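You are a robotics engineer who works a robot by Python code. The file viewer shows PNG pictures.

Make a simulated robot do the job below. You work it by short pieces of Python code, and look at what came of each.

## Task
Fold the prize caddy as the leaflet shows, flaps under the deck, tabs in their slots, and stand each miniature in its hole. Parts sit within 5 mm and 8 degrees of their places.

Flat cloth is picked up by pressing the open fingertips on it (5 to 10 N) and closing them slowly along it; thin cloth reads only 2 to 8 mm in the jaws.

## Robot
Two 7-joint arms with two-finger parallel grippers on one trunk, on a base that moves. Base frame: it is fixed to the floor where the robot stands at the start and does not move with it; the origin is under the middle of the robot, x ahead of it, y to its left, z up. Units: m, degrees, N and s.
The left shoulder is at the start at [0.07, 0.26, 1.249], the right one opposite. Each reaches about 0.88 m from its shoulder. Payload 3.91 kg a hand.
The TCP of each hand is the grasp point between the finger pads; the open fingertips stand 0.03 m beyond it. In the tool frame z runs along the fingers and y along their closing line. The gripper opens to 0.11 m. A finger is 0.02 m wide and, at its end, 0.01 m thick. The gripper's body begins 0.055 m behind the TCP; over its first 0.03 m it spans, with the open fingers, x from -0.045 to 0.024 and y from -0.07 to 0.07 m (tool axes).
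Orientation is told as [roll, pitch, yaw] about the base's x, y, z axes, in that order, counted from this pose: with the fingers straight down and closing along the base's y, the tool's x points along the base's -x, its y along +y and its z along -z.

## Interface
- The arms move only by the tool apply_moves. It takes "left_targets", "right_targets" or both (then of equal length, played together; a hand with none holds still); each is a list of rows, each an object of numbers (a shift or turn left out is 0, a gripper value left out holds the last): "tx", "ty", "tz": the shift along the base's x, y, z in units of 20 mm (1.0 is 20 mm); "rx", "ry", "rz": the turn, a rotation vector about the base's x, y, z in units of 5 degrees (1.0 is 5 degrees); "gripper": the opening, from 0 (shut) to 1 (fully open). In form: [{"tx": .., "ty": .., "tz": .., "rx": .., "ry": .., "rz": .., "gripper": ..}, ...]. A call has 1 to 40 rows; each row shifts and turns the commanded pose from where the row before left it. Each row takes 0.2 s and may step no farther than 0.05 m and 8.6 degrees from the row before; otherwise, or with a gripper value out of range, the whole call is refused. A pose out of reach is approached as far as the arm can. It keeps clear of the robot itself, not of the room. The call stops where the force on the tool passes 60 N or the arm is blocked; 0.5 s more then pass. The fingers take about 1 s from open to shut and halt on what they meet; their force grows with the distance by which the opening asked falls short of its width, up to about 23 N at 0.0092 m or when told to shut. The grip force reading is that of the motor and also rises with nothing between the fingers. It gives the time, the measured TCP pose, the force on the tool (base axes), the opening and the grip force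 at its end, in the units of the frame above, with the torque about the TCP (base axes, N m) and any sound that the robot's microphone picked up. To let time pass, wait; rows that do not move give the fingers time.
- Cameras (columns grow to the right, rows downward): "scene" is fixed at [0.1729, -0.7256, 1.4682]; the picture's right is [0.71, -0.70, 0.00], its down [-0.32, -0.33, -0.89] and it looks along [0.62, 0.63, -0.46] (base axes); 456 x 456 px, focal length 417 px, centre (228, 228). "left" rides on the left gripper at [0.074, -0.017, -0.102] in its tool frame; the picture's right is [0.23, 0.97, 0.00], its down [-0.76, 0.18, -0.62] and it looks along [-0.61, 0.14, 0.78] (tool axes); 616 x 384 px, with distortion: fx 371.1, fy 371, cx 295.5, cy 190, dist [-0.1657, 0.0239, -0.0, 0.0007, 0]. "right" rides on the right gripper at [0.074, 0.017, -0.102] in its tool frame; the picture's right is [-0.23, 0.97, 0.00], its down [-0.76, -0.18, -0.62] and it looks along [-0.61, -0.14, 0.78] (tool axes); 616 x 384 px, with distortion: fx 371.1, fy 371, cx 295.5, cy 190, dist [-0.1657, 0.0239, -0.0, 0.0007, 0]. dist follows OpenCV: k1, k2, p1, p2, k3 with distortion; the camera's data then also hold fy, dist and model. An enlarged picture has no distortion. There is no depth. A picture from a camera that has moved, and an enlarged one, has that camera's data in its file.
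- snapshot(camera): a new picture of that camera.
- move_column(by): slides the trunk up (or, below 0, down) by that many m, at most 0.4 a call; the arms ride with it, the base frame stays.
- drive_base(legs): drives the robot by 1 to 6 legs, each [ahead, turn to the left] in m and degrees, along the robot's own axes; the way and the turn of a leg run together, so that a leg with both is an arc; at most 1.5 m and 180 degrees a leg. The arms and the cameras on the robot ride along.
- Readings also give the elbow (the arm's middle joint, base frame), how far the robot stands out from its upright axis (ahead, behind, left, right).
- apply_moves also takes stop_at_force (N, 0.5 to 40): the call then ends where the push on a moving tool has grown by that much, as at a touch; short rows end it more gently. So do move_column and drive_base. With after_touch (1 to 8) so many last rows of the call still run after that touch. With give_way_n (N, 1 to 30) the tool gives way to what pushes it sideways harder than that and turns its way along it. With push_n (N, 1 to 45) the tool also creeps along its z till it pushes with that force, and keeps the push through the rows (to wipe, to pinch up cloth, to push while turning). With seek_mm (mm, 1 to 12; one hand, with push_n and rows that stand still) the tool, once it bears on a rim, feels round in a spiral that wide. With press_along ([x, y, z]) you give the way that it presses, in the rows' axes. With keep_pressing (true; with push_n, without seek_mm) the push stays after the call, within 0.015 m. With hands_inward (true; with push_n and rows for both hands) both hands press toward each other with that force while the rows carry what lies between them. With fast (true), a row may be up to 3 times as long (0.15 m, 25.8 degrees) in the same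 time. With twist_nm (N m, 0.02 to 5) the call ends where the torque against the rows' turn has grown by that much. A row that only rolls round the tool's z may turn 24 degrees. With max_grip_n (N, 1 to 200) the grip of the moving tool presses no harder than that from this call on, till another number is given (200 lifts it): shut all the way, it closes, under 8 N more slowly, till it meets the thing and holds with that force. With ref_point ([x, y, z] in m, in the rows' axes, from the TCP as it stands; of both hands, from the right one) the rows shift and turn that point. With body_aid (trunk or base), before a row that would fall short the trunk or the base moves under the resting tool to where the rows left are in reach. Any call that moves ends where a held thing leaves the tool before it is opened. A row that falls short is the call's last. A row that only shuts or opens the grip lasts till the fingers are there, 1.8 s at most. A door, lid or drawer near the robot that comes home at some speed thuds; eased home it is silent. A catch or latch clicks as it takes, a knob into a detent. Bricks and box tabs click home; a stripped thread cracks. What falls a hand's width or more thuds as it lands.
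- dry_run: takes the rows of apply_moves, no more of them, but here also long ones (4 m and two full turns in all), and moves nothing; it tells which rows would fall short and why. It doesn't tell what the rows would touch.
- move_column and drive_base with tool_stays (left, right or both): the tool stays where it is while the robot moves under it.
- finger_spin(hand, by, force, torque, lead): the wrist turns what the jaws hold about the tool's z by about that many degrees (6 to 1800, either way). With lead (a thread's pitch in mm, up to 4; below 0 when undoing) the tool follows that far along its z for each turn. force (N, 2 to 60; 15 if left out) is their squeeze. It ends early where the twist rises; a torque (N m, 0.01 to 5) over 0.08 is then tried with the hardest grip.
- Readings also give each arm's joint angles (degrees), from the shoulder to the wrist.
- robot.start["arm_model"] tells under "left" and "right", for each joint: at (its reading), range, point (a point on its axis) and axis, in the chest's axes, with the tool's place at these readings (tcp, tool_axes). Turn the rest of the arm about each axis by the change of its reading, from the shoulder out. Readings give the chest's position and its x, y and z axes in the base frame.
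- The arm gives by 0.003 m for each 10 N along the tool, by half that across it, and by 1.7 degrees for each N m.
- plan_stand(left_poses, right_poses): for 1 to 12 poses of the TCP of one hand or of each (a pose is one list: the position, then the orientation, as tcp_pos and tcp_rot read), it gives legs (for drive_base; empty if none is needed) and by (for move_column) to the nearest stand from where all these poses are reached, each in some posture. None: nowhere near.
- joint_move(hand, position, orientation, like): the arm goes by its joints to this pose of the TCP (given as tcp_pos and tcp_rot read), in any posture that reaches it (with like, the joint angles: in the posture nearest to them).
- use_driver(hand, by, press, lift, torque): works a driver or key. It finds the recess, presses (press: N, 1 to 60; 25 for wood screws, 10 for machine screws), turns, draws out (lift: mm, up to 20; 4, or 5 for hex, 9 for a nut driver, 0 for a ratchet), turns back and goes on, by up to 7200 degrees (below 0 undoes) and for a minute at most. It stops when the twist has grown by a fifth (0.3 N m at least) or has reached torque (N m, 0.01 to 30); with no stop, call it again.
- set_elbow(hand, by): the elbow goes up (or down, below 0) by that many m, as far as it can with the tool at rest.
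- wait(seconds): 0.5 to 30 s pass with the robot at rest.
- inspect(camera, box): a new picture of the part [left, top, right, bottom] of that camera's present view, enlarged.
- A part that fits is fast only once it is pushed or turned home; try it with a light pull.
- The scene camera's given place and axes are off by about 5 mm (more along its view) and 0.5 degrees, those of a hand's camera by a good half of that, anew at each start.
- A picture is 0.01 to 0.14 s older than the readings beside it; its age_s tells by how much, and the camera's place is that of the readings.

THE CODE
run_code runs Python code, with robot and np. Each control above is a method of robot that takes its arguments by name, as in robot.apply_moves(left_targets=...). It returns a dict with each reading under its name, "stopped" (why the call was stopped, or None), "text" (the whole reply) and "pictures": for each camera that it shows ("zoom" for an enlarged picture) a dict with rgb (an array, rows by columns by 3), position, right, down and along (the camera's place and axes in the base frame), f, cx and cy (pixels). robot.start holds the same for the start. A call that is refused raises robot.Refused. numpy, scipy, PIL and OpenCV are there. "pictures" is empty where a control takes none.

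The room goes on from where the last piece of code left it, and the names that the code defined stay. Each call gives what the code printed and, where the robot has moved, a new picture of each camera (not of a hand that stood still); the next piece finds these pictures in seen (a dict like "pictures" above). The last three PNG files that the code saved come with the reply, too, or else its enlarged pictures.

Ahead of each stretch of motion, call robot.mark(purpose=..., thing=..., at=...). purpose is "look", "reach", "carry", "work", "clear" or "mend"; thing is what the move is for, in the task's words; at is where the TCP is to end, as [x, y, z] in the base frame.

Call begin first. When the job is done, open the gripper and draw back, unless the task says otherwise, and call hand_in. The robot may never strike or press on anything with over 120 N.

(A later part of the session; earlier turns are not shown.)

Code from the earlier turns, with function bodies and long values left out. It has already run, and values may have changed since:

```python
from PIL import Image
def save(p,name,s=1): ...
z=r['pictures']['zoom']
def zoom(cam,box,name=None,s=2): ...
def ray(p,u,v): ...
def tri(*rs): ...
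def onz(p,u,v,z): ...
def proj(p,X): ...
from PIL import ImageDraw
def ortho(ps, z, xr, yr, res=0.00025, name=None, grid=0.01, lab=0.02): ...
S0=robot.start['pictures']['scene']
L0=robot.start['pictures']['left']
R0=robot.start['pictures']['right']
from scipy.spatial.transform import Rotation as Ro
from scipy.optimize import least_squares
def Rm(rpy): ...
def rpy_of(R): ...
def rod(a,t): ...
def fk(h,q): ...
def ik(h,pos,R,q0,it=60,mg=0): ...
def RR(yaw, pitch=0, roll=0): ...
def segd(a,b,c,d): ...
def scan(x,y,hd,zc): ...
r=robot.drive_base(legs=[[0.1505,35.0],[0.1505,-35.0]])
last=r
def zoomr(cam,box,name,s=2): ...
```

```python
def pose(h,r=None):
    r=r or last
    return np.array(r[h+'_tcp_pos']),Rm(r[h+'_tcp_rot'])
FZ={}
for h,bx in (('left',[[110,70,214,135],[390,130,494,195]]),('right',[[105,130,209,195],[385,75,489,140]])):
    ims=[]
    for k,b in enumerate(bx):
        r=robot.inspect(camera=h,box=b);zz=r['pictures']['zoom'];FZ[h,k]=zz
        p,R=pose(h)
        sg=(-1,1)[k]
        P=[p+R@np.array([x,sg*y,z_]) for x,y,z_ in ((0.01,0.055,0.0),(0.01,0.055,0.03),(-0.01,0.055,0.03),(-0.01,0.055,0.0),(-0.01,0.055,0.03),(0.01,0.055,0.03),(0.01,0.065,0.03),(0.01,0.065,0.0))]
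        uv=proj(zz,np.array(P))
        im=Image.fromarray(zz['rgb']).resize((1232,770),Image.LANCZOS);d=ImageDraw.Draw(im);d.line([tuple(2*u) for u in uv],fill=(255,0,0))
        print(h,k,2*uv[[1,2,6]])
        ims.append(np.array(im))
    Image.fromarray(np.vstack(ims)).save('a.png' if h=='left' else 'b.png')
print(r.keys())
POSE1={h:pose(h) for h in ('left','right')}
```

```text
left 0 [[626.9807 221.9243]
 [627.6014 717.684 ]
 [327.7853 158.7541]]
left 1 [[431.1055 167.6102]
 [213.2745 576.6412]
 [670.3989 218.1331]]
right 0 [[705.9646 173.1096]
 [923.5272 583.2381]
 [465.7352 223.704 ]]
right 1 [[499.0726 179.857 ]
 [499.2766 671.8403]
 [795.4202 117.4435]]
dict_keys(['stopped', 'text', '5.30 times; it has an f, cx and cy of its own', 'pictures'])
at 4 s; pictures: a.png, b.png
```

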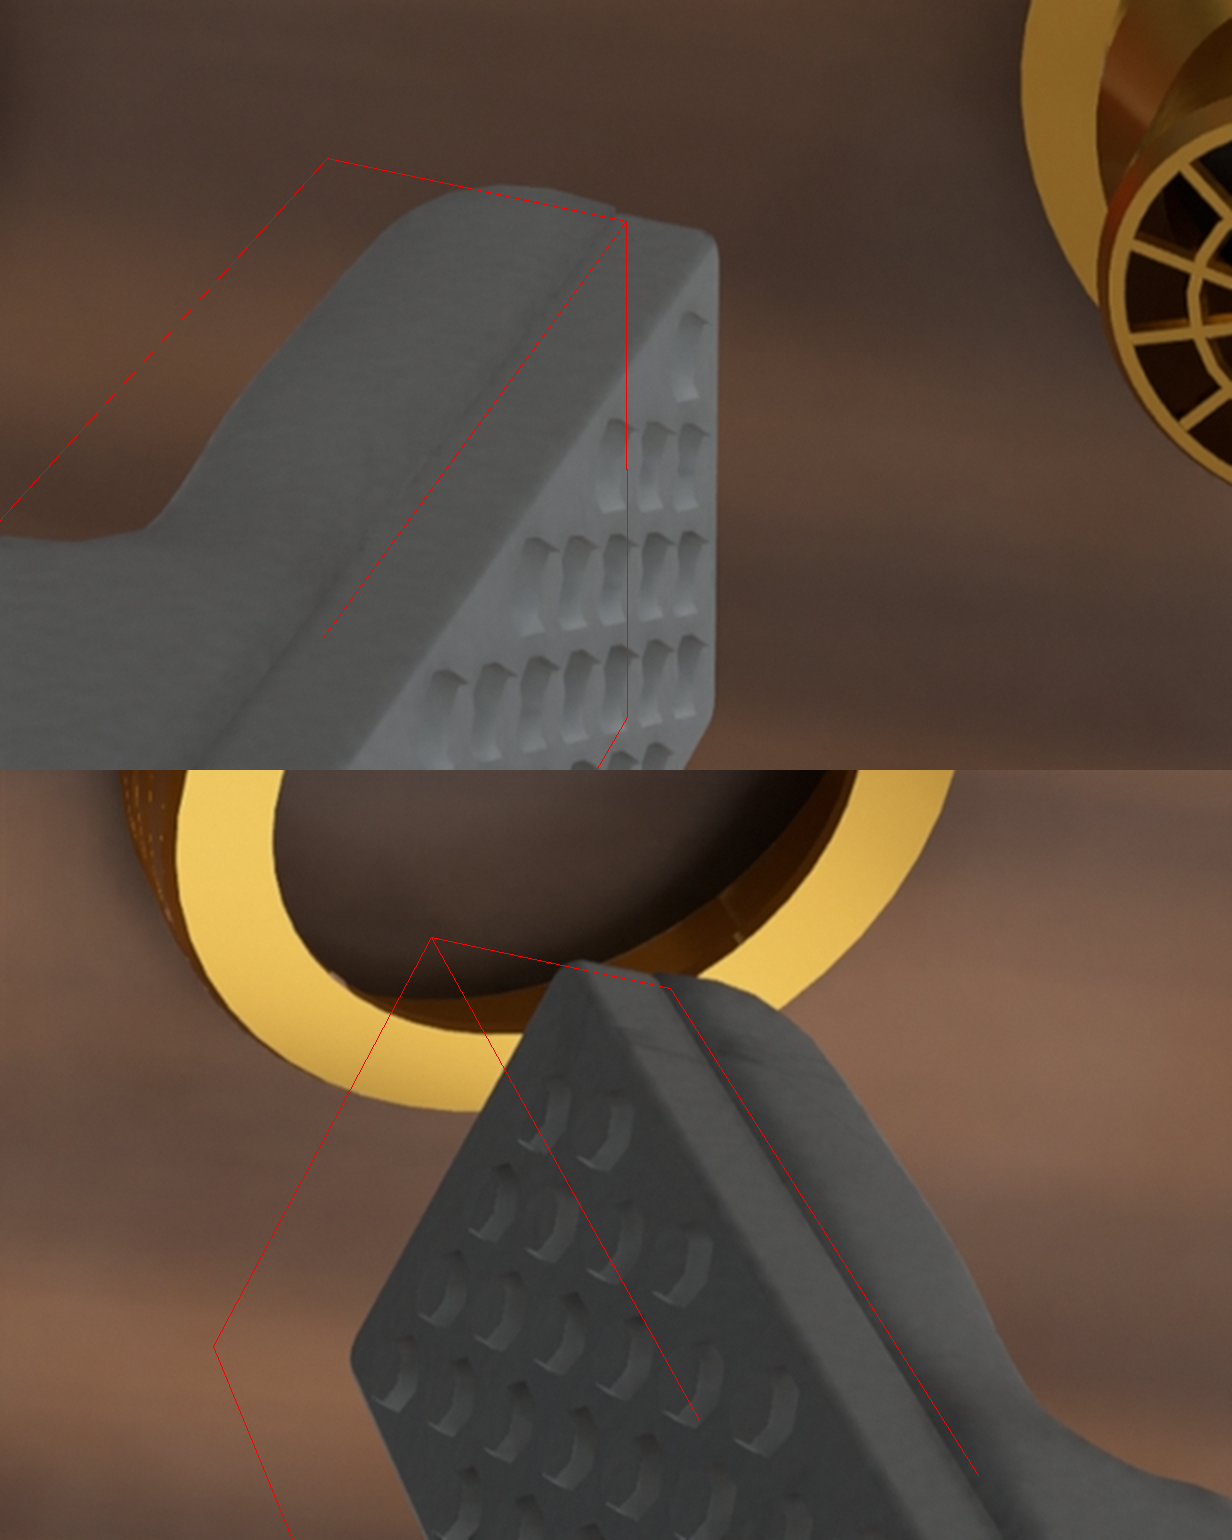

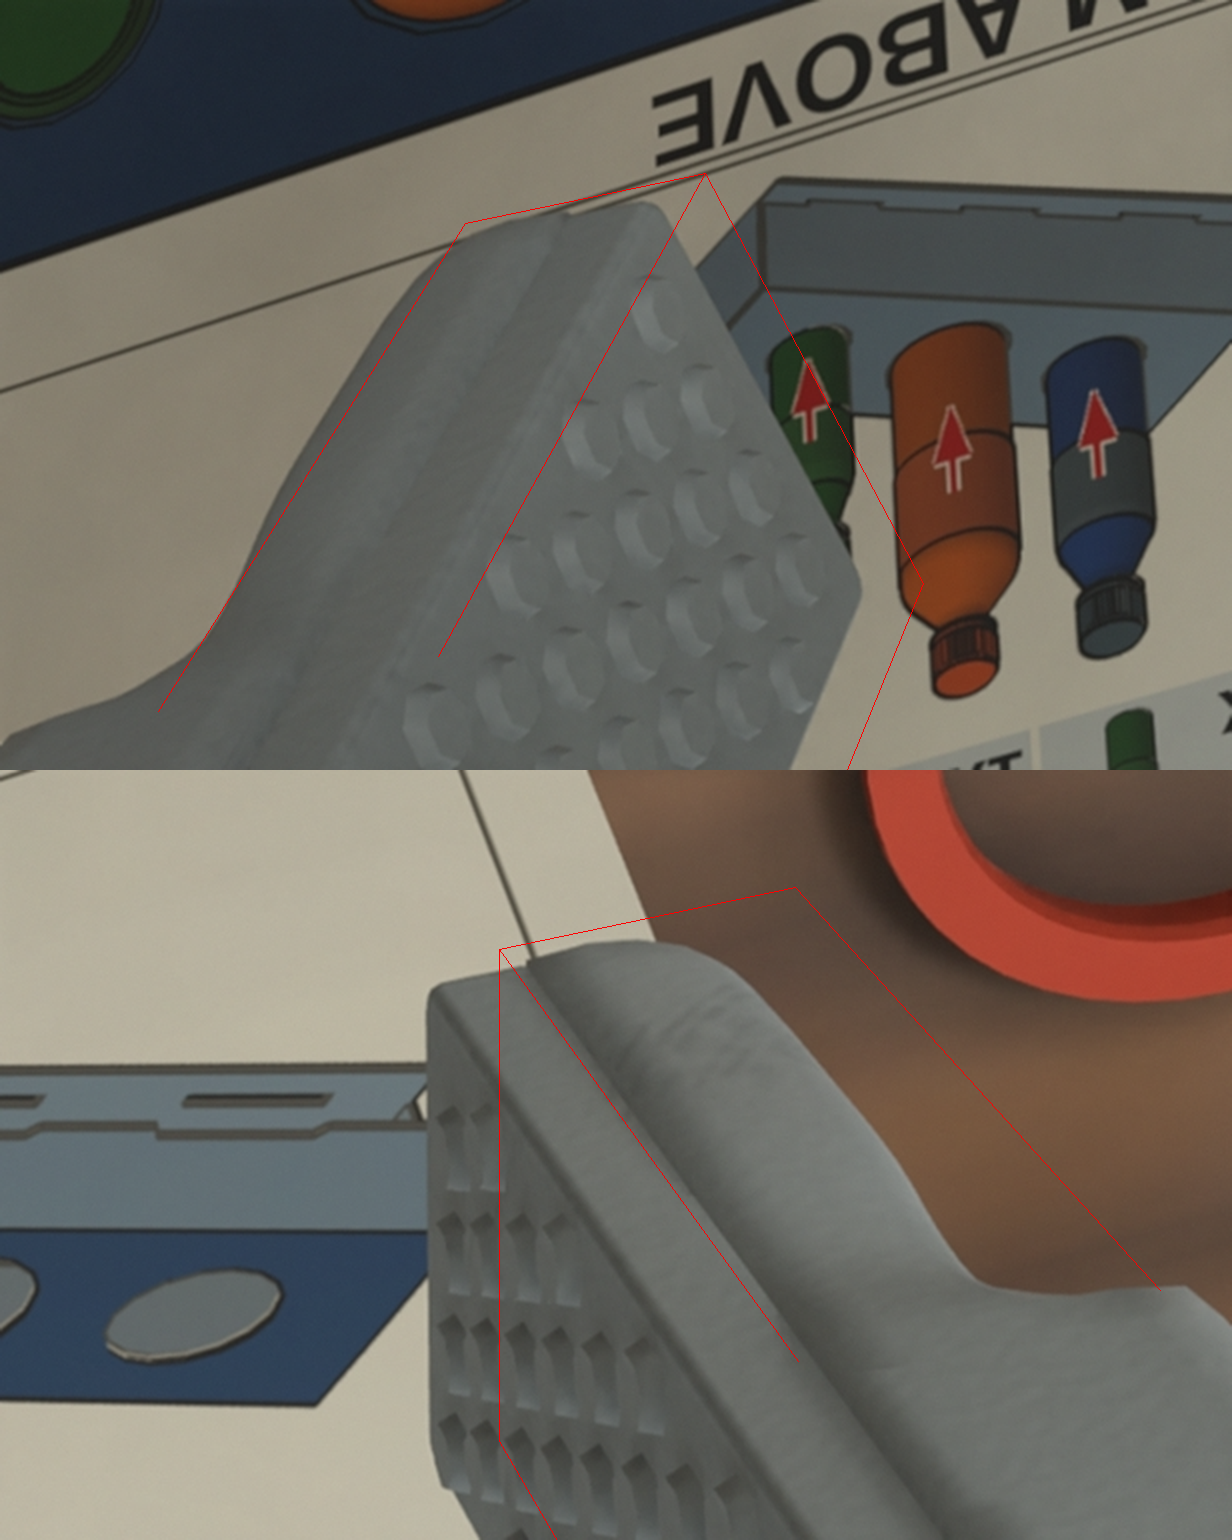

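```python
from scipy.interpolate import PchipInterpolator
from scipy.spatial.transform import Slerp
def rows_from(p0,R0_,Ps,Rs=None,Gs=None):
    rows=[];p=np.array(p0);R=R0_
    for i,P in enumerate(Ps):
        d=(np.array(P)-p)/0.02;row=dict(tx=float(d[0]),ty=float(d[1]),tz=float(d[2]))
        if Rs is not None:
            w=Ro.from_matrix(Rs[i]@R.T).as_rotvec(degrees=True)/5;row.update(rx=float(w[0]),ry=float(w[1]),rz=float(w[2]));R=Rs[i]
        if Gs is not None and Gs[i] is not None: row['gripper']=float(np.clip(Gs[i]/0.11,0,1))
        rows.append(row);p=np.array(P)
    return rows
def ease(n,a=0.25):
    t=(np.arange(n)+0.5)/n;v=np.minimum(1,np.minimum(t,1-t)/a+0.15);return np.cumsum(v)/v.sum()
def path(h,wps,R=None,grip=None,n=10,p0=None,rs=(0,1),gs=(0,0.8)):
    pm,Rc=pose(h)
    p=pm if p0 is None else np.array(p0)
    W=np.vstack([p]+[np.array(w,float) for w in wps])
    s=np.r_[0,np.cumsum(np.linalg.norm(np.diff(W,axis=0),axis=1)+1e-6)];s/=s[-1]
    u=ease(n);Ps=PchipInterpolator(s,W)(u)
    Rs=None
    if R is not None: Rs=Slerp([0,1],Ro.from_matrix([Rc,R]))(np.clip((u-rs[0])/(rs[1]-rs[0]),0,1)).as_matrix()
    Gs=None
    if grip is not None:
        g0=last[h+'_opening'];Gs=[grip if x>=gs[0] else None for x in u]
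    return rows_from(p,Rc,Ps,Rs,Gs)
def show(r):
    print('t',r.get('time'),'stopped',r['stopped'])
    for h in ('left','right'):
        if h+'_tcp_pos' in r: print(' ',h,r[h+'_tcp_pos'],r[h+'_tcp_rot'],'F',r[h+'_contact_force'],'T',r[h+'_torque'],'open',r[h+'_opening'],r[h+'_grip_force'])
    std=('time','left_tcp','right_tcp','left_contact_force:','right_contact_force:','left_torque','right_torque','left_opening','right_opening','left_grip','right_grip','left_joint','right_joint','left_elbow','right_elbow','trunk travel','robot x','stands out','chest')
    for l in r['text'].splitlines():
        if not l.startswith(std): print('  |',l)
def mv(left=None,right=None,**k):
    global last
    a={}
    if left is not None:a['left_targets']=left
    if right is not None:a['right_targets']=right
    r=robot.apply_moves(**a,**k);last=r;show(r);return r
rl=path('left',[[0.722,0.306,0.965]],RR(-90),0.024,n=15)
rr=path('right',[[0.76,-0.04,1.11],[0.718,0.10,0.975]],RR(90),0.024,n=15)
print(robot.dry_run(left_targets=rl,right_targets=rr)['text'])
robot.mark(purpose='reach',thing='prize caddy: floor and left end wall',at=[0.722,0.306,0.965])
mv(rl,rr);print(last['left_joint angles'],last['right_joint angles'])
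```

```text
every row is in reach
t 7.9 stopped None
  left [0.7192, 0.3051, 0.964] [0.3, -0.2, -90.0] F [0.0, -0.5, 0.7] T [0.01, 0.0, 0.02] open 0.0241 0.0
  right [0.7176, 0.0995, 0.9758] [0.1, 0.4, 90.2] F [0.6, -0.3, 0.8] T [-0.01, 0.03, 0.04] open 0.0237 0.0
  | left joints allow a turn about the tool's z of: [260.0, -80.0]
  | right joints allow a turn about the tool's z of: [70.0, -230.0]
[107.2, 30.3, -120.6, 124.3, -63.7, 0.2, 90.6] [109.8, -6.2, -118.0, 104.7, -56.4, 12.0, 108.9]
at 8 s; pictures: scene, right, left
```

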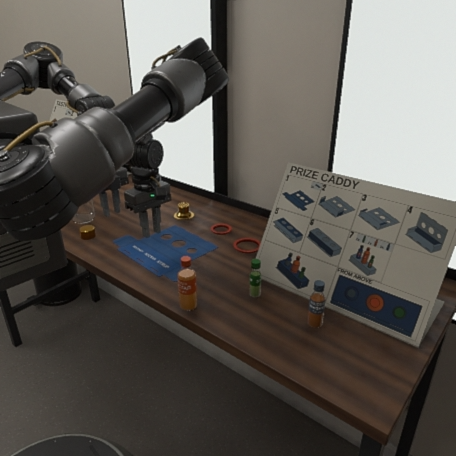

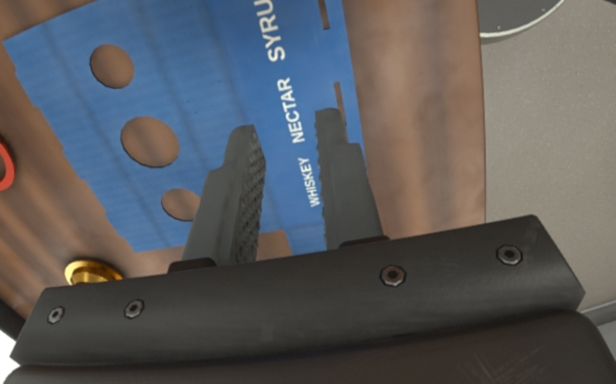

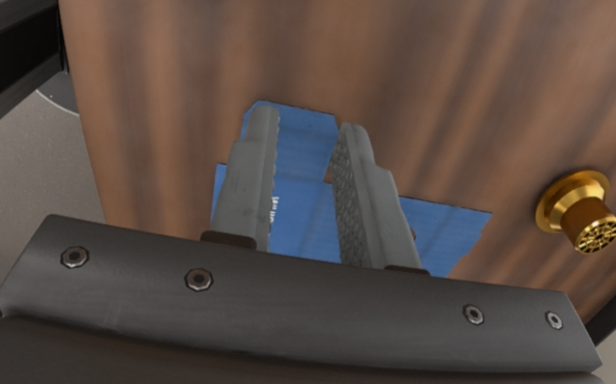

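```python
POSE2={h:pose(h) for h in ('left','right')};POSE0={h:pose(h,robot.start) for h in ('left','right')}
L2=seen['left'];R2=seen['right'];S2=seen['scene']
L2a=zoom('left',[200,80,400,205],'a.png',2)
L2b=zoom('left',[380,170,540,270])
R2a=zoom('right',[0,0,240,150])
R2b=zoom('right',[200,0,440,150])
R2c=zoom('right',[80,130,320,280])
def stack(ps,name,s=2):
    Image.fromarray(np.vstack([np.array(Image.fromarray(p['rgb']).resize((p['rgb'].shape[1]*s,p['rgb'].shape[0]*s),Image.LANCZOS)) for p in ps])).save(name)
stack([L2a,L2b],'a.png');stack([R2a,R2b],'b.png');stack([R2c],'c.png')
```

```text
at 8 s; pictures: a.png, b.png, c.png
```

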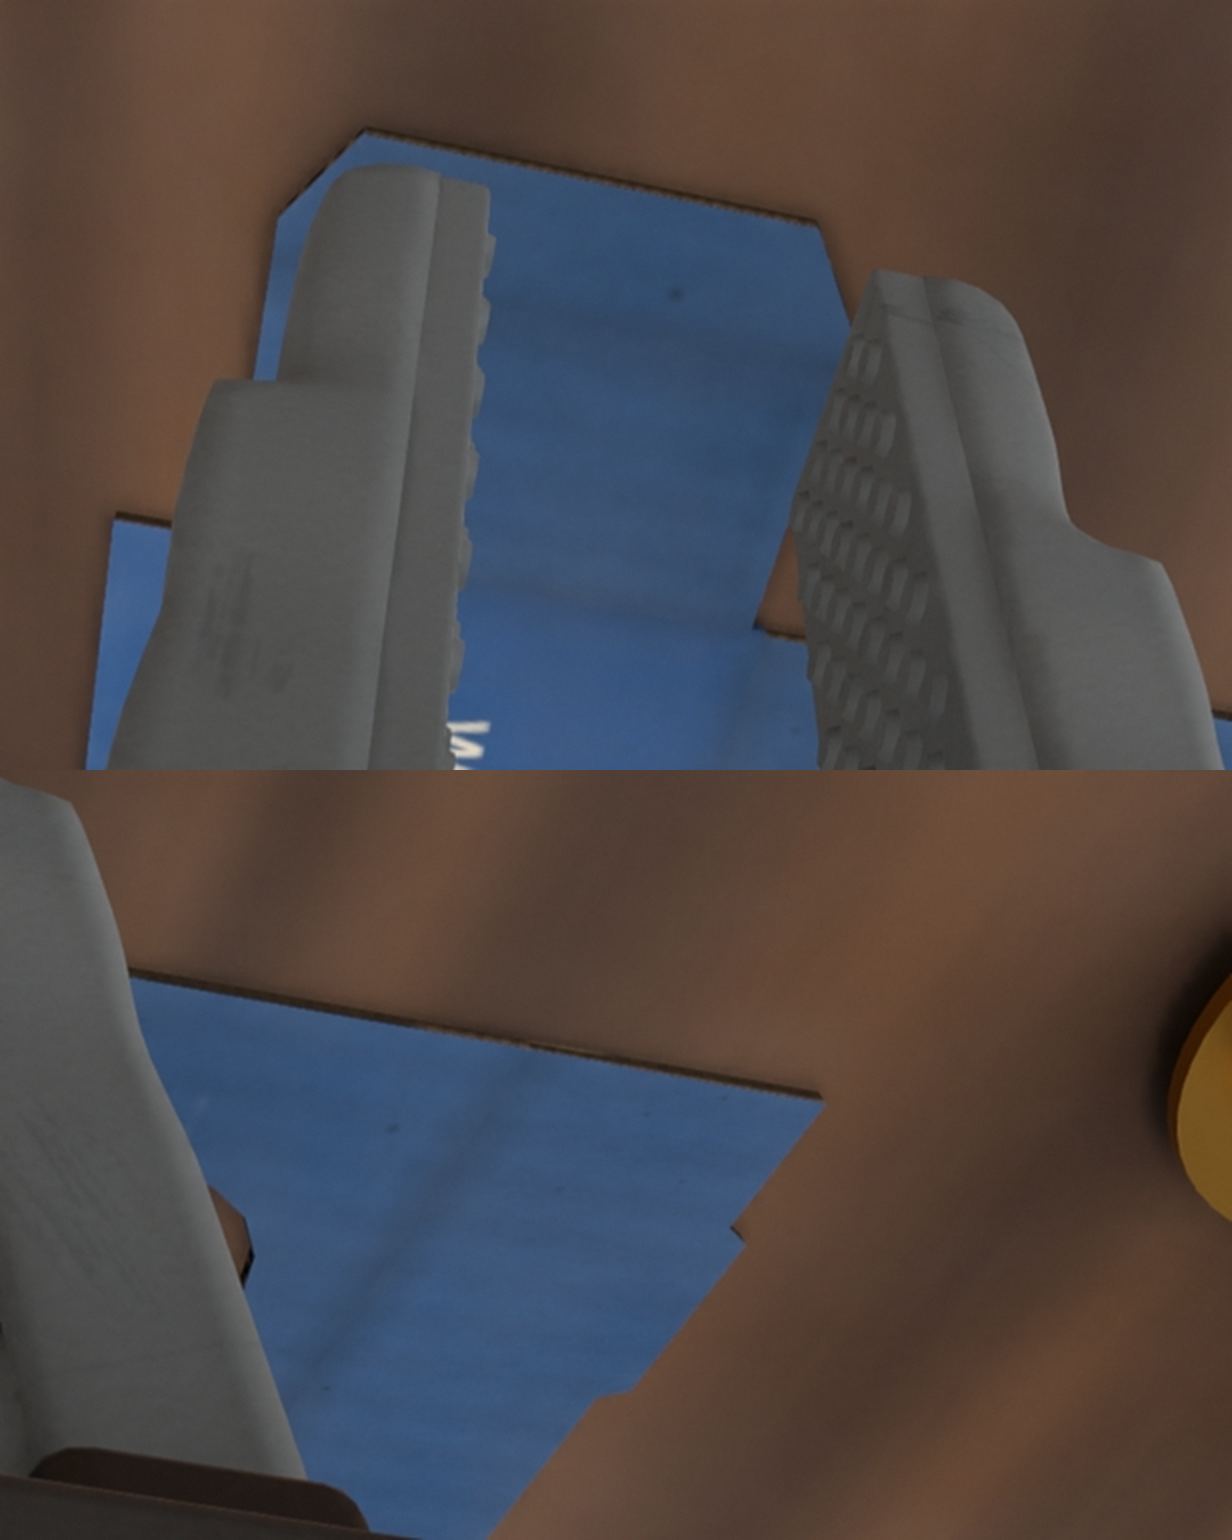

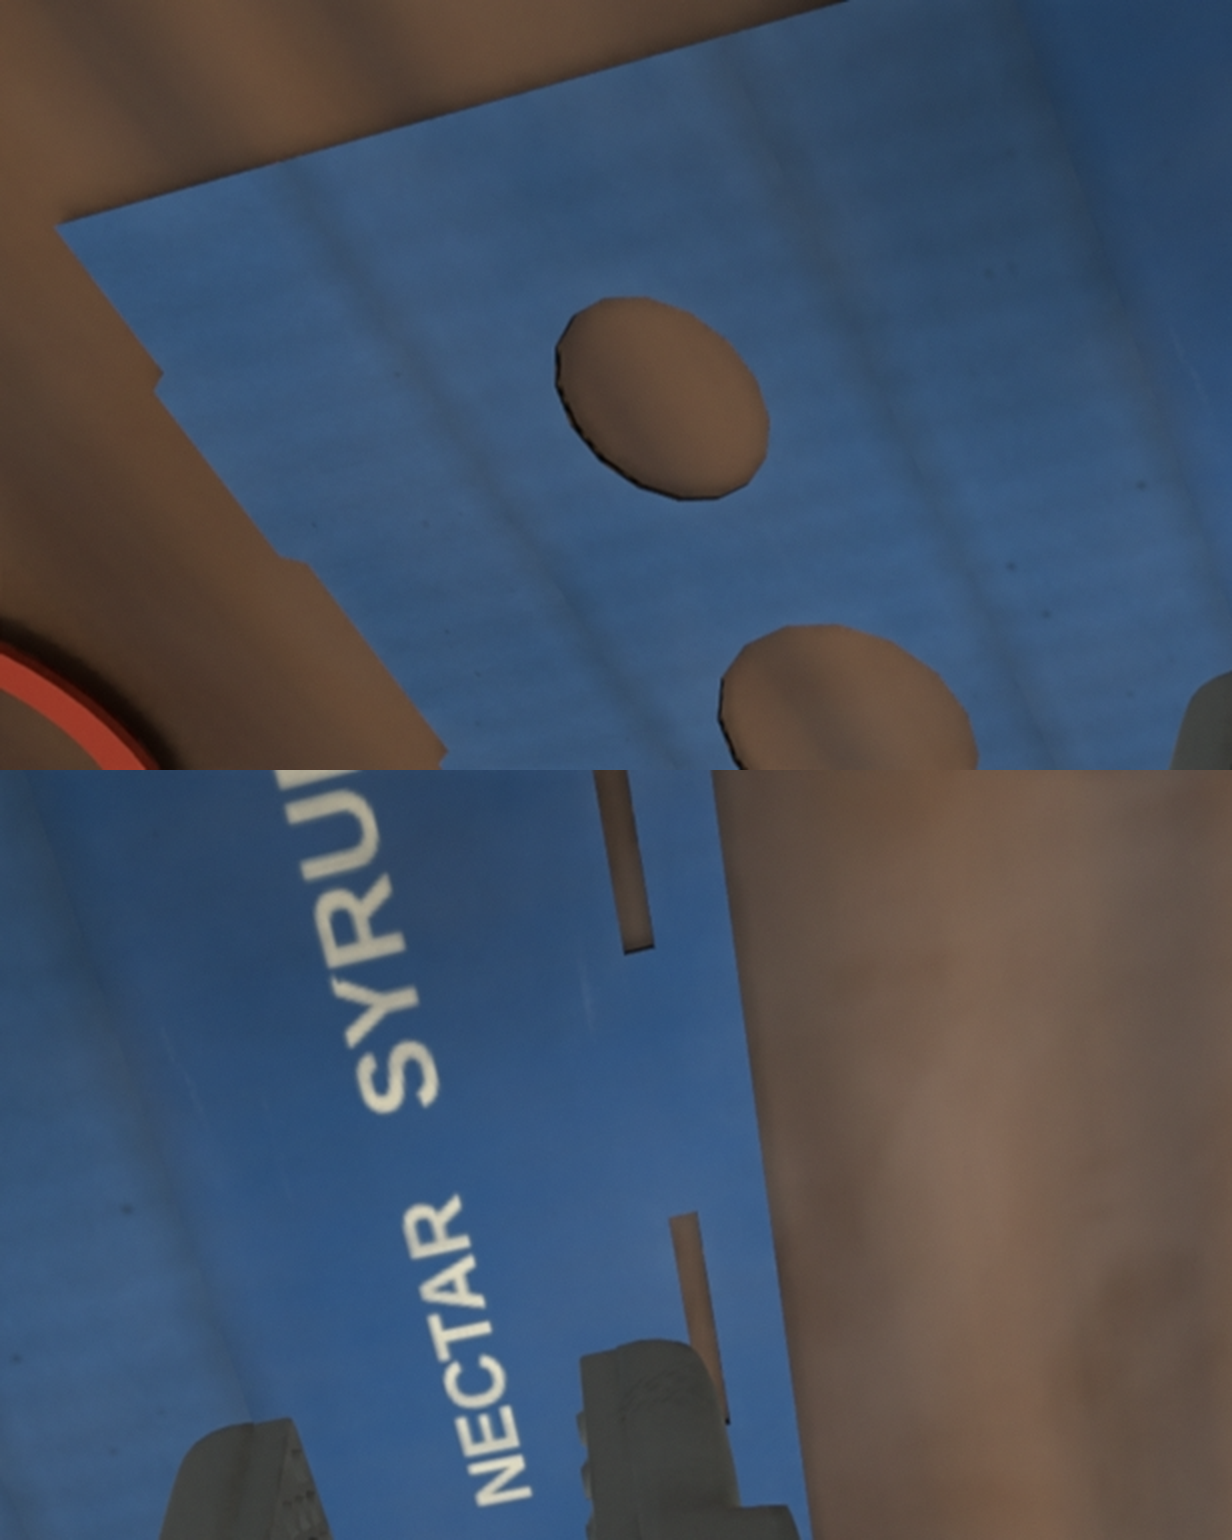

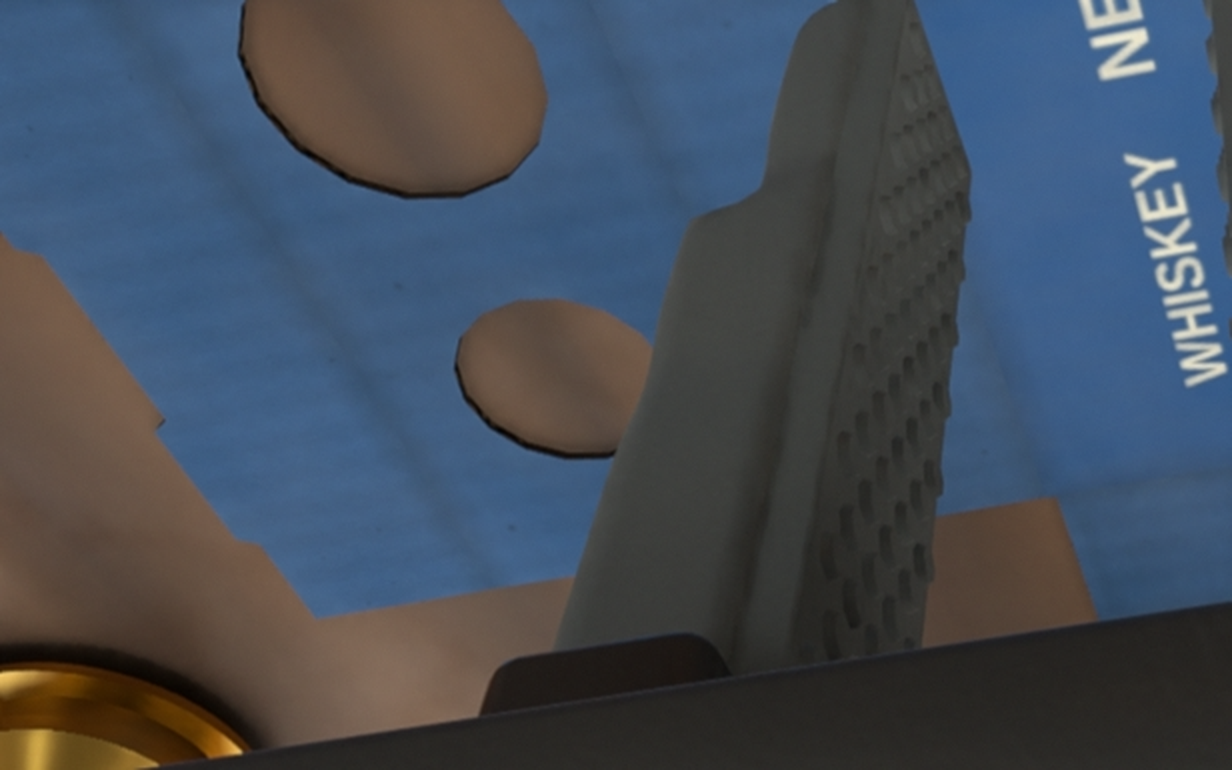

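```python
def camdir(p,u,v):
    o,d=ray(p,u,v);return np.array([p['right'],p['down'],p['along']])@d
def odir(p,u,v):
    X=np.array([0.91-v*0.00025,0.31-u*0.00025,0.862]);d=X-np.array(p['position']);return np.array([p['right'],p['down'],p['along']])@(d/np.linalg.norm(d))
OBS=[]  # cam, view, pic, name, dir
def addo(cam,view,p,dct,f): 
    for n,(u,v) in dct.items(): OBS.append((cam,view,p,n,f(p,u,v)))
f2=lambda p,u,v:camdir(p,u/2,v/2)
addo('left','L0',L0,dict(farL=(289,70),nearL=(296,922),nearR=(1094,917),inL=(292,628),fLf=(87,658),fLn=(88,844),fRf=(1299,651),fRn=(1299,837),sLF=(891,867),sLN=(891,882),sRF=(1018,866),hN=(699,339),hW=(463,340),cRf=(1255,624),cLn=(133,872)),odir)
addo('scene','S',S0,dict(farL=(289,88),farR=(1088,80),nearL=(296,941),nearR=(1095,934),inL=(295,646),fLf=(88,677),fLn=(89,863),sLF=(891,884),hN=(698,355),hW=(463,358),hS=(931,353)),odir)
addo('right','R0',R0,dict(farR=(1146,71),nearR=(1144,912),sLF=(942,862),sRF=(1068,862),hN=(761,339),hS=(988,338),cRf=(1306,623),fRn=(1348,835)),odir)
addo('left','L2',L2a,dict(fLn=(364,133),fLf=(819,226),nearL=(115,518),inL=(753,629),cLn=(279,218)),f2)
addo('left','L2',L2b,dict(farL=(824,330)),f2)
addo('right','R2',R2a,dict(farR=(55,226),hS=(662,399)),f2)
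addo('right','R2',R2b,dict(sLF=(625,185),sLN=(655,178)),f2)
addo('right','R2',R2c,dict(farL=(316,618),inL=(1055,497)),f2)
FO=[]
def addf(h,p,ps,op,sx,sy,u,v): FO.append((h,p,ps,op,sx,sy,f2(p,u,v)))
for h,k,sx,u,v in (('left',0,1,719,232),('left',0,-1,716,716),('left',1,1,573,187),('left',1,-1,346,588),('right',0,1,655,197),('right',0,-1,864,590),('right',1,1,427,215),('right',1,-1,431,690)):
    addf(h,FZ[h,k],POSE1[h],0.11,sx,(-1,1)[k],u,v)
addf('left',L2a,POSE2['left'],0.024,1,-1,491,185);addf('left',L2a,POSE2['left'],0.024,1,1,873,267)
addf('right',R2b,POSE2['right'],0.0238,1,1,580,586);addf('right',R2b,POSE2['right'],0.0238,1,-1,292,646)
CAL={c:np.zeros(6) for c in ('left','right','scene')}
def corr(p,c,extra=None):
    A=np.array([p['right'],p['down'],p['along']]).T
    if extra is not None: c=c+extra
    A2=A@Ro.from_rotvec(c[3:]).as_matrix();q=dict(p)
    q.update(position=np.array(p['position'])+A@c[:3],right=A2[:,0],down=A2[:,1],along=A2[:,2]);return q
def adjust(zfix=None):
    names=sorted({o[3] for o in OBS});views=sorted({o[1] for o in OBS if o[1]!='S'});cams=list(CAL)
    def un(x):
        C={c:x[6*i:6*i+6] for i,c in enumerate(cams)};k=18
        V={v:x[k+6*i:k+6*i+6] for i,v in enumerate(views)};k+=6*len(views)
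        P={n:np.r_[x[k+2*i:k+2*i+2],x[-1]] for i,n in enumerate(names)}
        return C,V,P,x[-3],x[-2]
    def e(q,X,d):
        c=np.array([q['right'],q['down'],q['along']])@(X-q['position']);return c[:2]-d[:2]/d[2]*c[2]
    def res(x):
        C,V,P,dw,dy=un(x);r=[]
        for cam,v,p,n,d in OBS: r+=list(e(corr(p,C[cam],V.get(v)),P[n],d)/0.0002)
        for h,p,(t,R),op,sx,sy,d in FO: r+=list(e(corr(p,C[h]),t+R@np.array([sx*(0.01+dw),sy*(op/2+dy),0.03]),d)/0.00015)
        for c in cams: r+=list(C[c]/np.r_[[0.005 if c=='scene' else 0.003]*3,[0.009 if c=='scene' else 0.005]*3])
        for v in views: r+=list(V[v]/np.r_[[0.0004]*3,[0.001]*3])
        r+=[dw/0.0005,dy/0.0005]
        if zfix: r.append((x[-1]-zfix)/0.0003)
        return np.array(r)
    x0=np.r_[np.zeros(18+6*len(views)),[0.75,0.14]*len(names),0,0,0.86]
    s=least_squares(res,x0,x_scale=0.001);C,V,P,dw,dy=un(s.x)
    print('rms',np.sqrt(np.mean(s.fun**2)),'max',np.abs(s.fun).max(),'dw,dy',dw,dy)
    for c in C: CAL[c]=C[c].copy();print(c,C[c][:3]*1000,np.degrees(C[c][3:]))
    for v in V: print(v,V[v][:3]*1000,np.degrees(V[v][3:]))
    for n in P: print(n,P[n])
    return P
PT=adjust()
```

```text
rms 1.7497693188651242 max 7.35517658109022 dw,dy -0.0006300859336147051 0.0008165829387860441
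left [-4.471  -0.7907  0.7342] [ 0.0373 -0.085  -0.0121]
right [ 0.4167 -0.6552 -2.9648] [ 0.01    0.4995 -0.1454]
scene [4.9223 1.3263 3.3523] [0.0047 0.0595 0.1417]
L0 [-0.1965 -0.1312 -0.2389] [ 0.0287 -0.0995  0.0309]
L2 [-0.2015 -0.3046 -0.3675] [ 0.0217 -0.02    0.0057]
R0 [0.1077 0.3042 0.4119] [-0.0506 -0.0532  0.0179]
R2 [ 0.0027 -0.1446 -0.0523] [ 0.0183 -0.0226 -0.0332]
cLn [0.692  0.2706 0.8622]
cRf [ 0.7535 -0.0094  0.8622]
fLf [0.7451 0.2819 0.8622]
fLn [0.6988 0.2817 0.8622]
fRf [ 0.7467 -0.0203  0.8622]
fRn [ 0.7003 -0.0203  0.8622]
farL [0.8913 0.2312 0.8622]
farR [0.8927 0.032  0.8622]
hN [0.8247 0.1292 0.8622]
hS [0.825  0.0713 0.8622]
hW [0.8242 0.1881 0.8622]
inL [0.7527 0.2309 0.8622]
nearL [0.6794 0.2301 0.8622]
nearR [0.6805 0.031  0.8622]
sLF [0.6929 0.0819 0.8622]
sLN [0.6893 0.0818 0.8622]
sRF [0.693  0.0501 0.8622]
at 8 s; pictures: none, as the robot has not moved
```

```python
def e_(q,X,d):
    c=np.array([q['right'],q['down'],q['along']])@(X-q['position']);return c[:2]-d[:2]/d[2]*c[2]
for cam,v,p,n,d in OBS: print(v,n,np.round(1000*e_(corr(p,CAL[cam]),PT[n],d),2))
for h,p,(t,R),op,sx,sy,d in FO:
    q=corr(p,CAL[h]);o=R.T@(q['position']-t);dd=R.T@(np.array([q['right'],q['down'],q['along']]).T@d)
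    print(h,op,sx,sy,1000*(o+dd*(0.03-o[2])/dd[2]), 1000*R.T@(p['position']-t))
```

```text
L0 farL [-1.18 -0.47]
L0 nearL [-0.7  -0.38]
L0 nearR [-1.21 -0.65]
L0 inL [-0.92 -0.28]
L0 fLf [-0.88 -0.37]
L0 fLn [-0.89 -0.42]
L0 fRf [-1.35 -0.64]
L0 fRn [-1.45 -0.77]
L0 sLF [-0.81 -0.58]
L0 sLN [-0.9 -0.5]
L0 sRF [-0.97 -0.72]
L0 hN [-1.26 -0.33]
L0 hW [-1.06 -0.43]
L0 cRf [-1.43 -0.57]
L0 cLn [-0.85 -0.31]
S farL [-0.1   0.03]
S farR [-0.04  0.  ]
S nearL [0.18 0.01]
S nearR [ 0.06 -0.01]
S inL [-0.32 -0.23]
S fLf [0.02 0.01]
S fLn [0.08 0.09]
S sLF [-0.14  0.01]
S hN [0.16 0.1 ]
S hW [ 0.02 -0.04]
S hS [0.09 0.03]
R0 farR [-1.07  0.89]
R0 nearR [-0.96  1.16]
R0 sLF [-1.45  1.3 ]
R0 sRF [-1.2   1.23]
R0 hN [-1.11  0.94]
R0 hS [-1.37  0.92]
R0 cRf [-0.83  1.02]
R0 fRn [-0.71  1.23]
L2 fLn [-0.27 -0.65]
L2 fLf [-0.22 -0.47]
L2 nearL [-0.51 -0.45]
L2 inL [-0.19 -0.23]
L2 cLn [-0.37 -0.52]
L2 farL [-0.12 -0.4 ]
R2 farR [-0.33 -0.13]
R2 hS [-0.06  0.05]
R2 sLF [-0.07 -0.29]
R2 sLN [-0.08 -0.39]
R2 farL [-0.27 -0.07]
R2 inL [-0.14 -0.46]
left 0.11 1 -1 [ 10.0764 -56.2237  30.    ] [  74.5795  -17.6987 -101.7693]
left 0.11 -1 -1 [ -9.282  -56.0976  30.    ] [  74.5795  -17.6987 -101.7693]
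left 0.11 1 1 [10.1386 55.3645 30.    ] [  74.5795  -17.6987 -101.7693]
left 0.11 -1 1 [-9.4168 55.2512 30.    ] [  74.5795  -17.6987 -101.7693]
right 0.11 1 -1 [ 10.1825 -56.1526  30.    ] [  74.8886   17.6167 -102.4   ]
right 0.11 -1 -1 [ -9.3075 -56.1839  30.    ] [  74.8886   17.6167 -102.4   ]
right 0.11 1 1 [10.5197 55.2281 30.    ] [  74.8886   17.6167 -102.4   ]
right 0.11 -1 1 [-9.2903 55.3094 30.    ] [  74.8886   17.6167 -102.4   ]
left 0.024 1 -1 [  8.6676 -12.0081  30.    ] [  73.5428  -16.1633 -102.5434]
left 0.024 1 1 [ 8.6467 13.6936 30.    ] [  73.5428  -16.1633 -102.5434]
right 0.0238 1 1 [ 8.3182 13.6393 30.    ] [  73.7544   19.3348 -102.954 ]
right 0.0238 1 -1 [  8.3065 -11.9028  30.    ] [  73.7544   19.3348 -102.954 ]
at 8 s; pictures: none, as the robot has not moved
```

```python
TC={}
for h,p in (('left',L0),('right',R0)):
    t,R=POSE0[h];A=np.array([p['right'],p['down'],p['along']]).T
    print(h,1000*R.T@(p['position']-t),(R.T@A).T.ravel())
    for nm,q in (('last',last['pictures'].get(h)),('seen',(L2 if h=='left' else R2)),('zoom',(L2a if h=='left' else R2a))):
        if q is not None:
            t2,R2_=POSE2[h];print('  ',nm,q['position'],1000*R2_.T@(q['position']-t2),(R2_.T@np.array([q['right'],q['down'],q['along']]).T).T.ravel())
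```

```text
left [  72.8  -17.6 -101.6] [ 0.228   0.9737  0.0002 -0.761   0.1783 -0.6237 -0.6073  0.142   0.7816]
   seen [0.7025 0.379  1.0662] [  73.5428  -16.1633 -102.5434] [ 0.2284  0.9736 -0.0011 -0.761   0.1778 -0.624  -0.6073  0.1433  0.7815]
   zoom [0.7025 0.379  1.0662] [  73.5428  -16.1633 -102.5434] [ 0.2284  0.9736 -0.0011 -0.761   0.1778 -0.624  -0.6073  0.1433  0.7815]
right [  72.8245   18.2    -100.6273] [-0.2274  0.9739  0.0009 -0.7632 -0.1776 -0.6213 -0.6049 -0.142   0.7836]
   seen [0.6987 0.0264 1.0793] [  73.7544   19.3348 -102.954 ] [-0.228   0.9736  0.     -0.7601 -0.178  -0.625  -0.6085 -0.1425  0.7807]
   zoom [0.6987 0.0264 1.0793] [  73.7544   19.3348 -102.954 ] [-0.228   0.9736  0.     -0.7601 -0.178  -0.625  -0.6085 -0.1425  0.7807]
at 8 s; pictures: none, as the robot has not moved
```

```python
def orth(A):
    U,_,V=np.linalg.svd(A);return U@V
for h,s in (('left',1),('right',-1)):
    TC[h]=(np.array([0.0738,-s*0.0173,-0.102]),orth(np.array([[s*0.228,0.9737,0],[-0.761,s*0.178,-0.624],[-0.6075,s*0.142,0.7815]]).T))
def tool_of(h,p):
    A=orth(np.array([p['right'],p['down'],p['along']]).T);R=A@TC[h][1].T
    return np.array(p['position'])-R@TC[h][0],R
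FO=[(h,p,tool_of(h,p),op,sx,sy,d) for h,p,_,op,sx,sy,d in FO]
import inspect as _i
def adjust(zfix=None):
    global VW
    names=sorted({o[3] for o in OBS});views=sorted({o[1] for o in OBS if o[1]!='S'});cams=list(CAL)
    def un(x):
        C={c:x[6*i:6*i+6] for i,c in enumerate(cams)};k=18
        V={v:x[k+6*i:k+6*i+6] for i,v in enumerate(views)};k+=6*len(views)
        P={n:np.r_[x[k+2*i:k+2*i+2],x[-1]] for i,n in enumerate(names)}
        return C,V,P,x[-3],x[-2]
    def res(x):
        C,V,P,dw,dy=un(x);r=[]
        for cam,v,p,n,d in OBS: r+=list(e_(corr(p,C[cam],V.get(v)),P[n],d)/0.0002)
        for h,p,(t,R),op,sx,sy,d in FO: r+=list(e_(corr(p,C[h]),t+R@np.array([sx*(0.01+dw),sy*(op/2+dy),0.03]),d)/0.00015)
        for c in cams: r+=list(C[c]/np.r_[[0.005 if c=='scene' else 0.003]*3,[0.009 if c=='scene' else 0.005]*3])
        for v in views: r+=list(V[v]/np.r_[[0.0006]*3,[0.0015]*3])
        r+=[dw/0.0005,dy/0.0005]
        if zfix: r.append((x[-1]-zfix)/0.0004)
        return np.array(r)
    x0=np.r_[np.zeros(18+6*len(views)),[0.75,0.14]*len(names),0,0,0.86]
    s=least_squares(res,x0,x_scale=0.001);C,V,P,dw,dy=un(s.x);VW=V
    print('rms',np.sqrt(np.mean(s.fun**2)),'max',np.abs(s.fun).max(),'dw,dy',dw,dy)
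    for c in C: CAL[c]=C[c].copy();print(c,C[c][:3]*1000,np.degrees(C[c][3:]))
    for v in V: print(v,V[v][:3]*1000,np.degrees(V[v][3:]))
    for n in P: print(n,P[n])
    return P
PT=adjust()
for h,p in (('left',L2),('right',R2)):
    t,R=tool_of(h,p);print(h,t,rpy_of(R),POSE2[h][0])
    c=np.array(last['chest axes']).T;print('  fk',c@fk(h,last[h+'_joint angles'])[0]+last['chest position'])
```

```text
rms 0.47855986177641213 max 1.5415877048552407 dw,dy -0.0002122403496605647 0.0007419356595521091
left [-3.0666 -1.1601  0.4495] [ 0.0506 -0.3976  0.0712]
right [ 1.8109 -1.4846 -3.6721] [-0.024   0.2894 -0.175 ]
scene [3.1302 1.7692 2.5491] [0.0004 0.1474 0.2156]
L0 [-0.1653  0.0399  0.1755] [ 0.0241 -0.0328  0.0143]
L2 [-0.5569  0.1814 -0.5134] [-0.0274 -0.0275  0.0094]
R0 [-0.225   0.2927  0.0367] [-0.0409 -0.0016  0.0611]
R2 [-0.0825 -0.0014  0.6515] [ 0.0133 -0.0203  0.0095]
cLn [0.6918 0.2704 0.8622]
cRf [ 0.7527 -0.0099  0.8622]
fLf [0.745  0.2816 0.8622]
fLn [0.6987 0.2815 0.8622]
fRf [ 0.7459 -0.0209  0.8622]
fRn [ 0.6995 -0.0207  0.8622]
farL [0.891  0.2305 0.8622]
farR [0.8919 0.0313 0.8622]
hN [0.8241 0.1285 0.8622]
hS [0.8243 0.0707 0.8622]
hW [0.8238 0.1875 0.8622]
inL [0.7524 0.2305 0.8622]
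nearL [0.6791 0.23   0.8622]
nearR [0.6798 0.0307 0.8622]
sLF [0.6923 0.0816 0.8622]
sLN [0.6886 0.0816 0.8622]
sRF [0.6924 0.0498 0.8622]
left [0.7205 0.3049 0.9646] [  0.3642  -0.1891 -89.9701] [0.7192 0.3051 0.964 ]
  fk [0.7195 0.3051 0.9653]
right [0.7156 0.0997 0.9769] [ 0.0804  0.3267 90.1914] [0.7176 0.0995 0.9758]
  fk [0.7149 0.1    0.9759]
at 8 s; pictures: none, as the robot has not moved
```

```python
robot.mark(purpose='reach',thing='prize caddy: floor and left end wall',at=[0.722,0.297,0.898])
rl=path('left',[[0.722,0.297,0.898]],RR(-90),n=5,p0=[0.720,0.305,0.9648])
rr=path('right',[[0.721,0.10,0.898]],RR(90),n=5,p0=[0.716,0.0997,0.9762])
mv(rl,rr)
robot.mark(purpose='work',thing='hold the caddy floor down',at=[0.721,0.10,0.892])
mv(right=[{}]*5,push_n=10,keep_pressing=True)
def est(h,p=None):
    c=np.array(last['chest axes']).T;a=c@fk(h,last[h+'_joint angles'])[0]+last['chest position']
    if p is None: p=robot.snapshot(camera=h)['pictures'][h]
    t,R=tool_of(h,p);print(h,'read',last[h+'_tcp_pos'],'fk',a,'cam',t,rpy_of(R));return p
R3=est('right');L3=est('left')
L3a=zoom('left',[200,80,400,205]);L3b=zoom('left',[200,150,400,275]);stack([L3a,L3b],'a.png')
zoom('scene',[90,190,190,290],'b.png',2.4)
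```

```text
t 9.4 stopped None
  left [0.7218, 0.2979, 0.8988] [-0.1, 0.2, -90.0] F [-1.4, -0.7, 0.0] T [-0.02, 0.06, -0.02] open 0.0241 0.1
  right [0.7221, 0.1014, 0.8971] [-0.3, -0.1, 90.1] F [0.0, -0.3, 0.6] T [-0.01, 0.0, 0.06] open 0.0237 0.1
  | left joints allow a turn about the tool's z of: [260.0, -80.0]
  | right joints allow a turn about the tool's z of: [70.0, -290.0]
t 10.6 stopped None
  left [0.722, 0.2974, 0.8988] [-0.1, 0.2, -90.0] F [-1.3, -1.0, 0.0] T [-0.04, 0.01, 0.02] open 0.0241 0.0
  right [0.7202, 0.0998, 0.8918] [-0.3, 0.0, 90.1] F [0.8, -0.6, 7.4] T [-0.03, 0.06, -0.02] open 0.0238 0.2
  | left_mean force: [-0.1, -0.18, -0.02]
  | right_mean force: [0.03, -0.6, 6.08]
  | right_still pressing with: 10
  | right joints allow a turn about the tool's z of: [70.0, -280.0]
right read [0.7202, 0.0998, 0.8918] fk [0.7223 0.1018 0.8921] cam [0.7214 0.1013 0.8925] [-0.2129 -0.025  90.0171]
left read [0.722, 0.2974, 0.8988] fk [0.7231 0.2982 0.8988] cam [0.7225 0.2982 0.8983] [ -0.0933   0.1592 -90.1193]
at 11 s; pictures: scene, right, left, a.png, b.png
```

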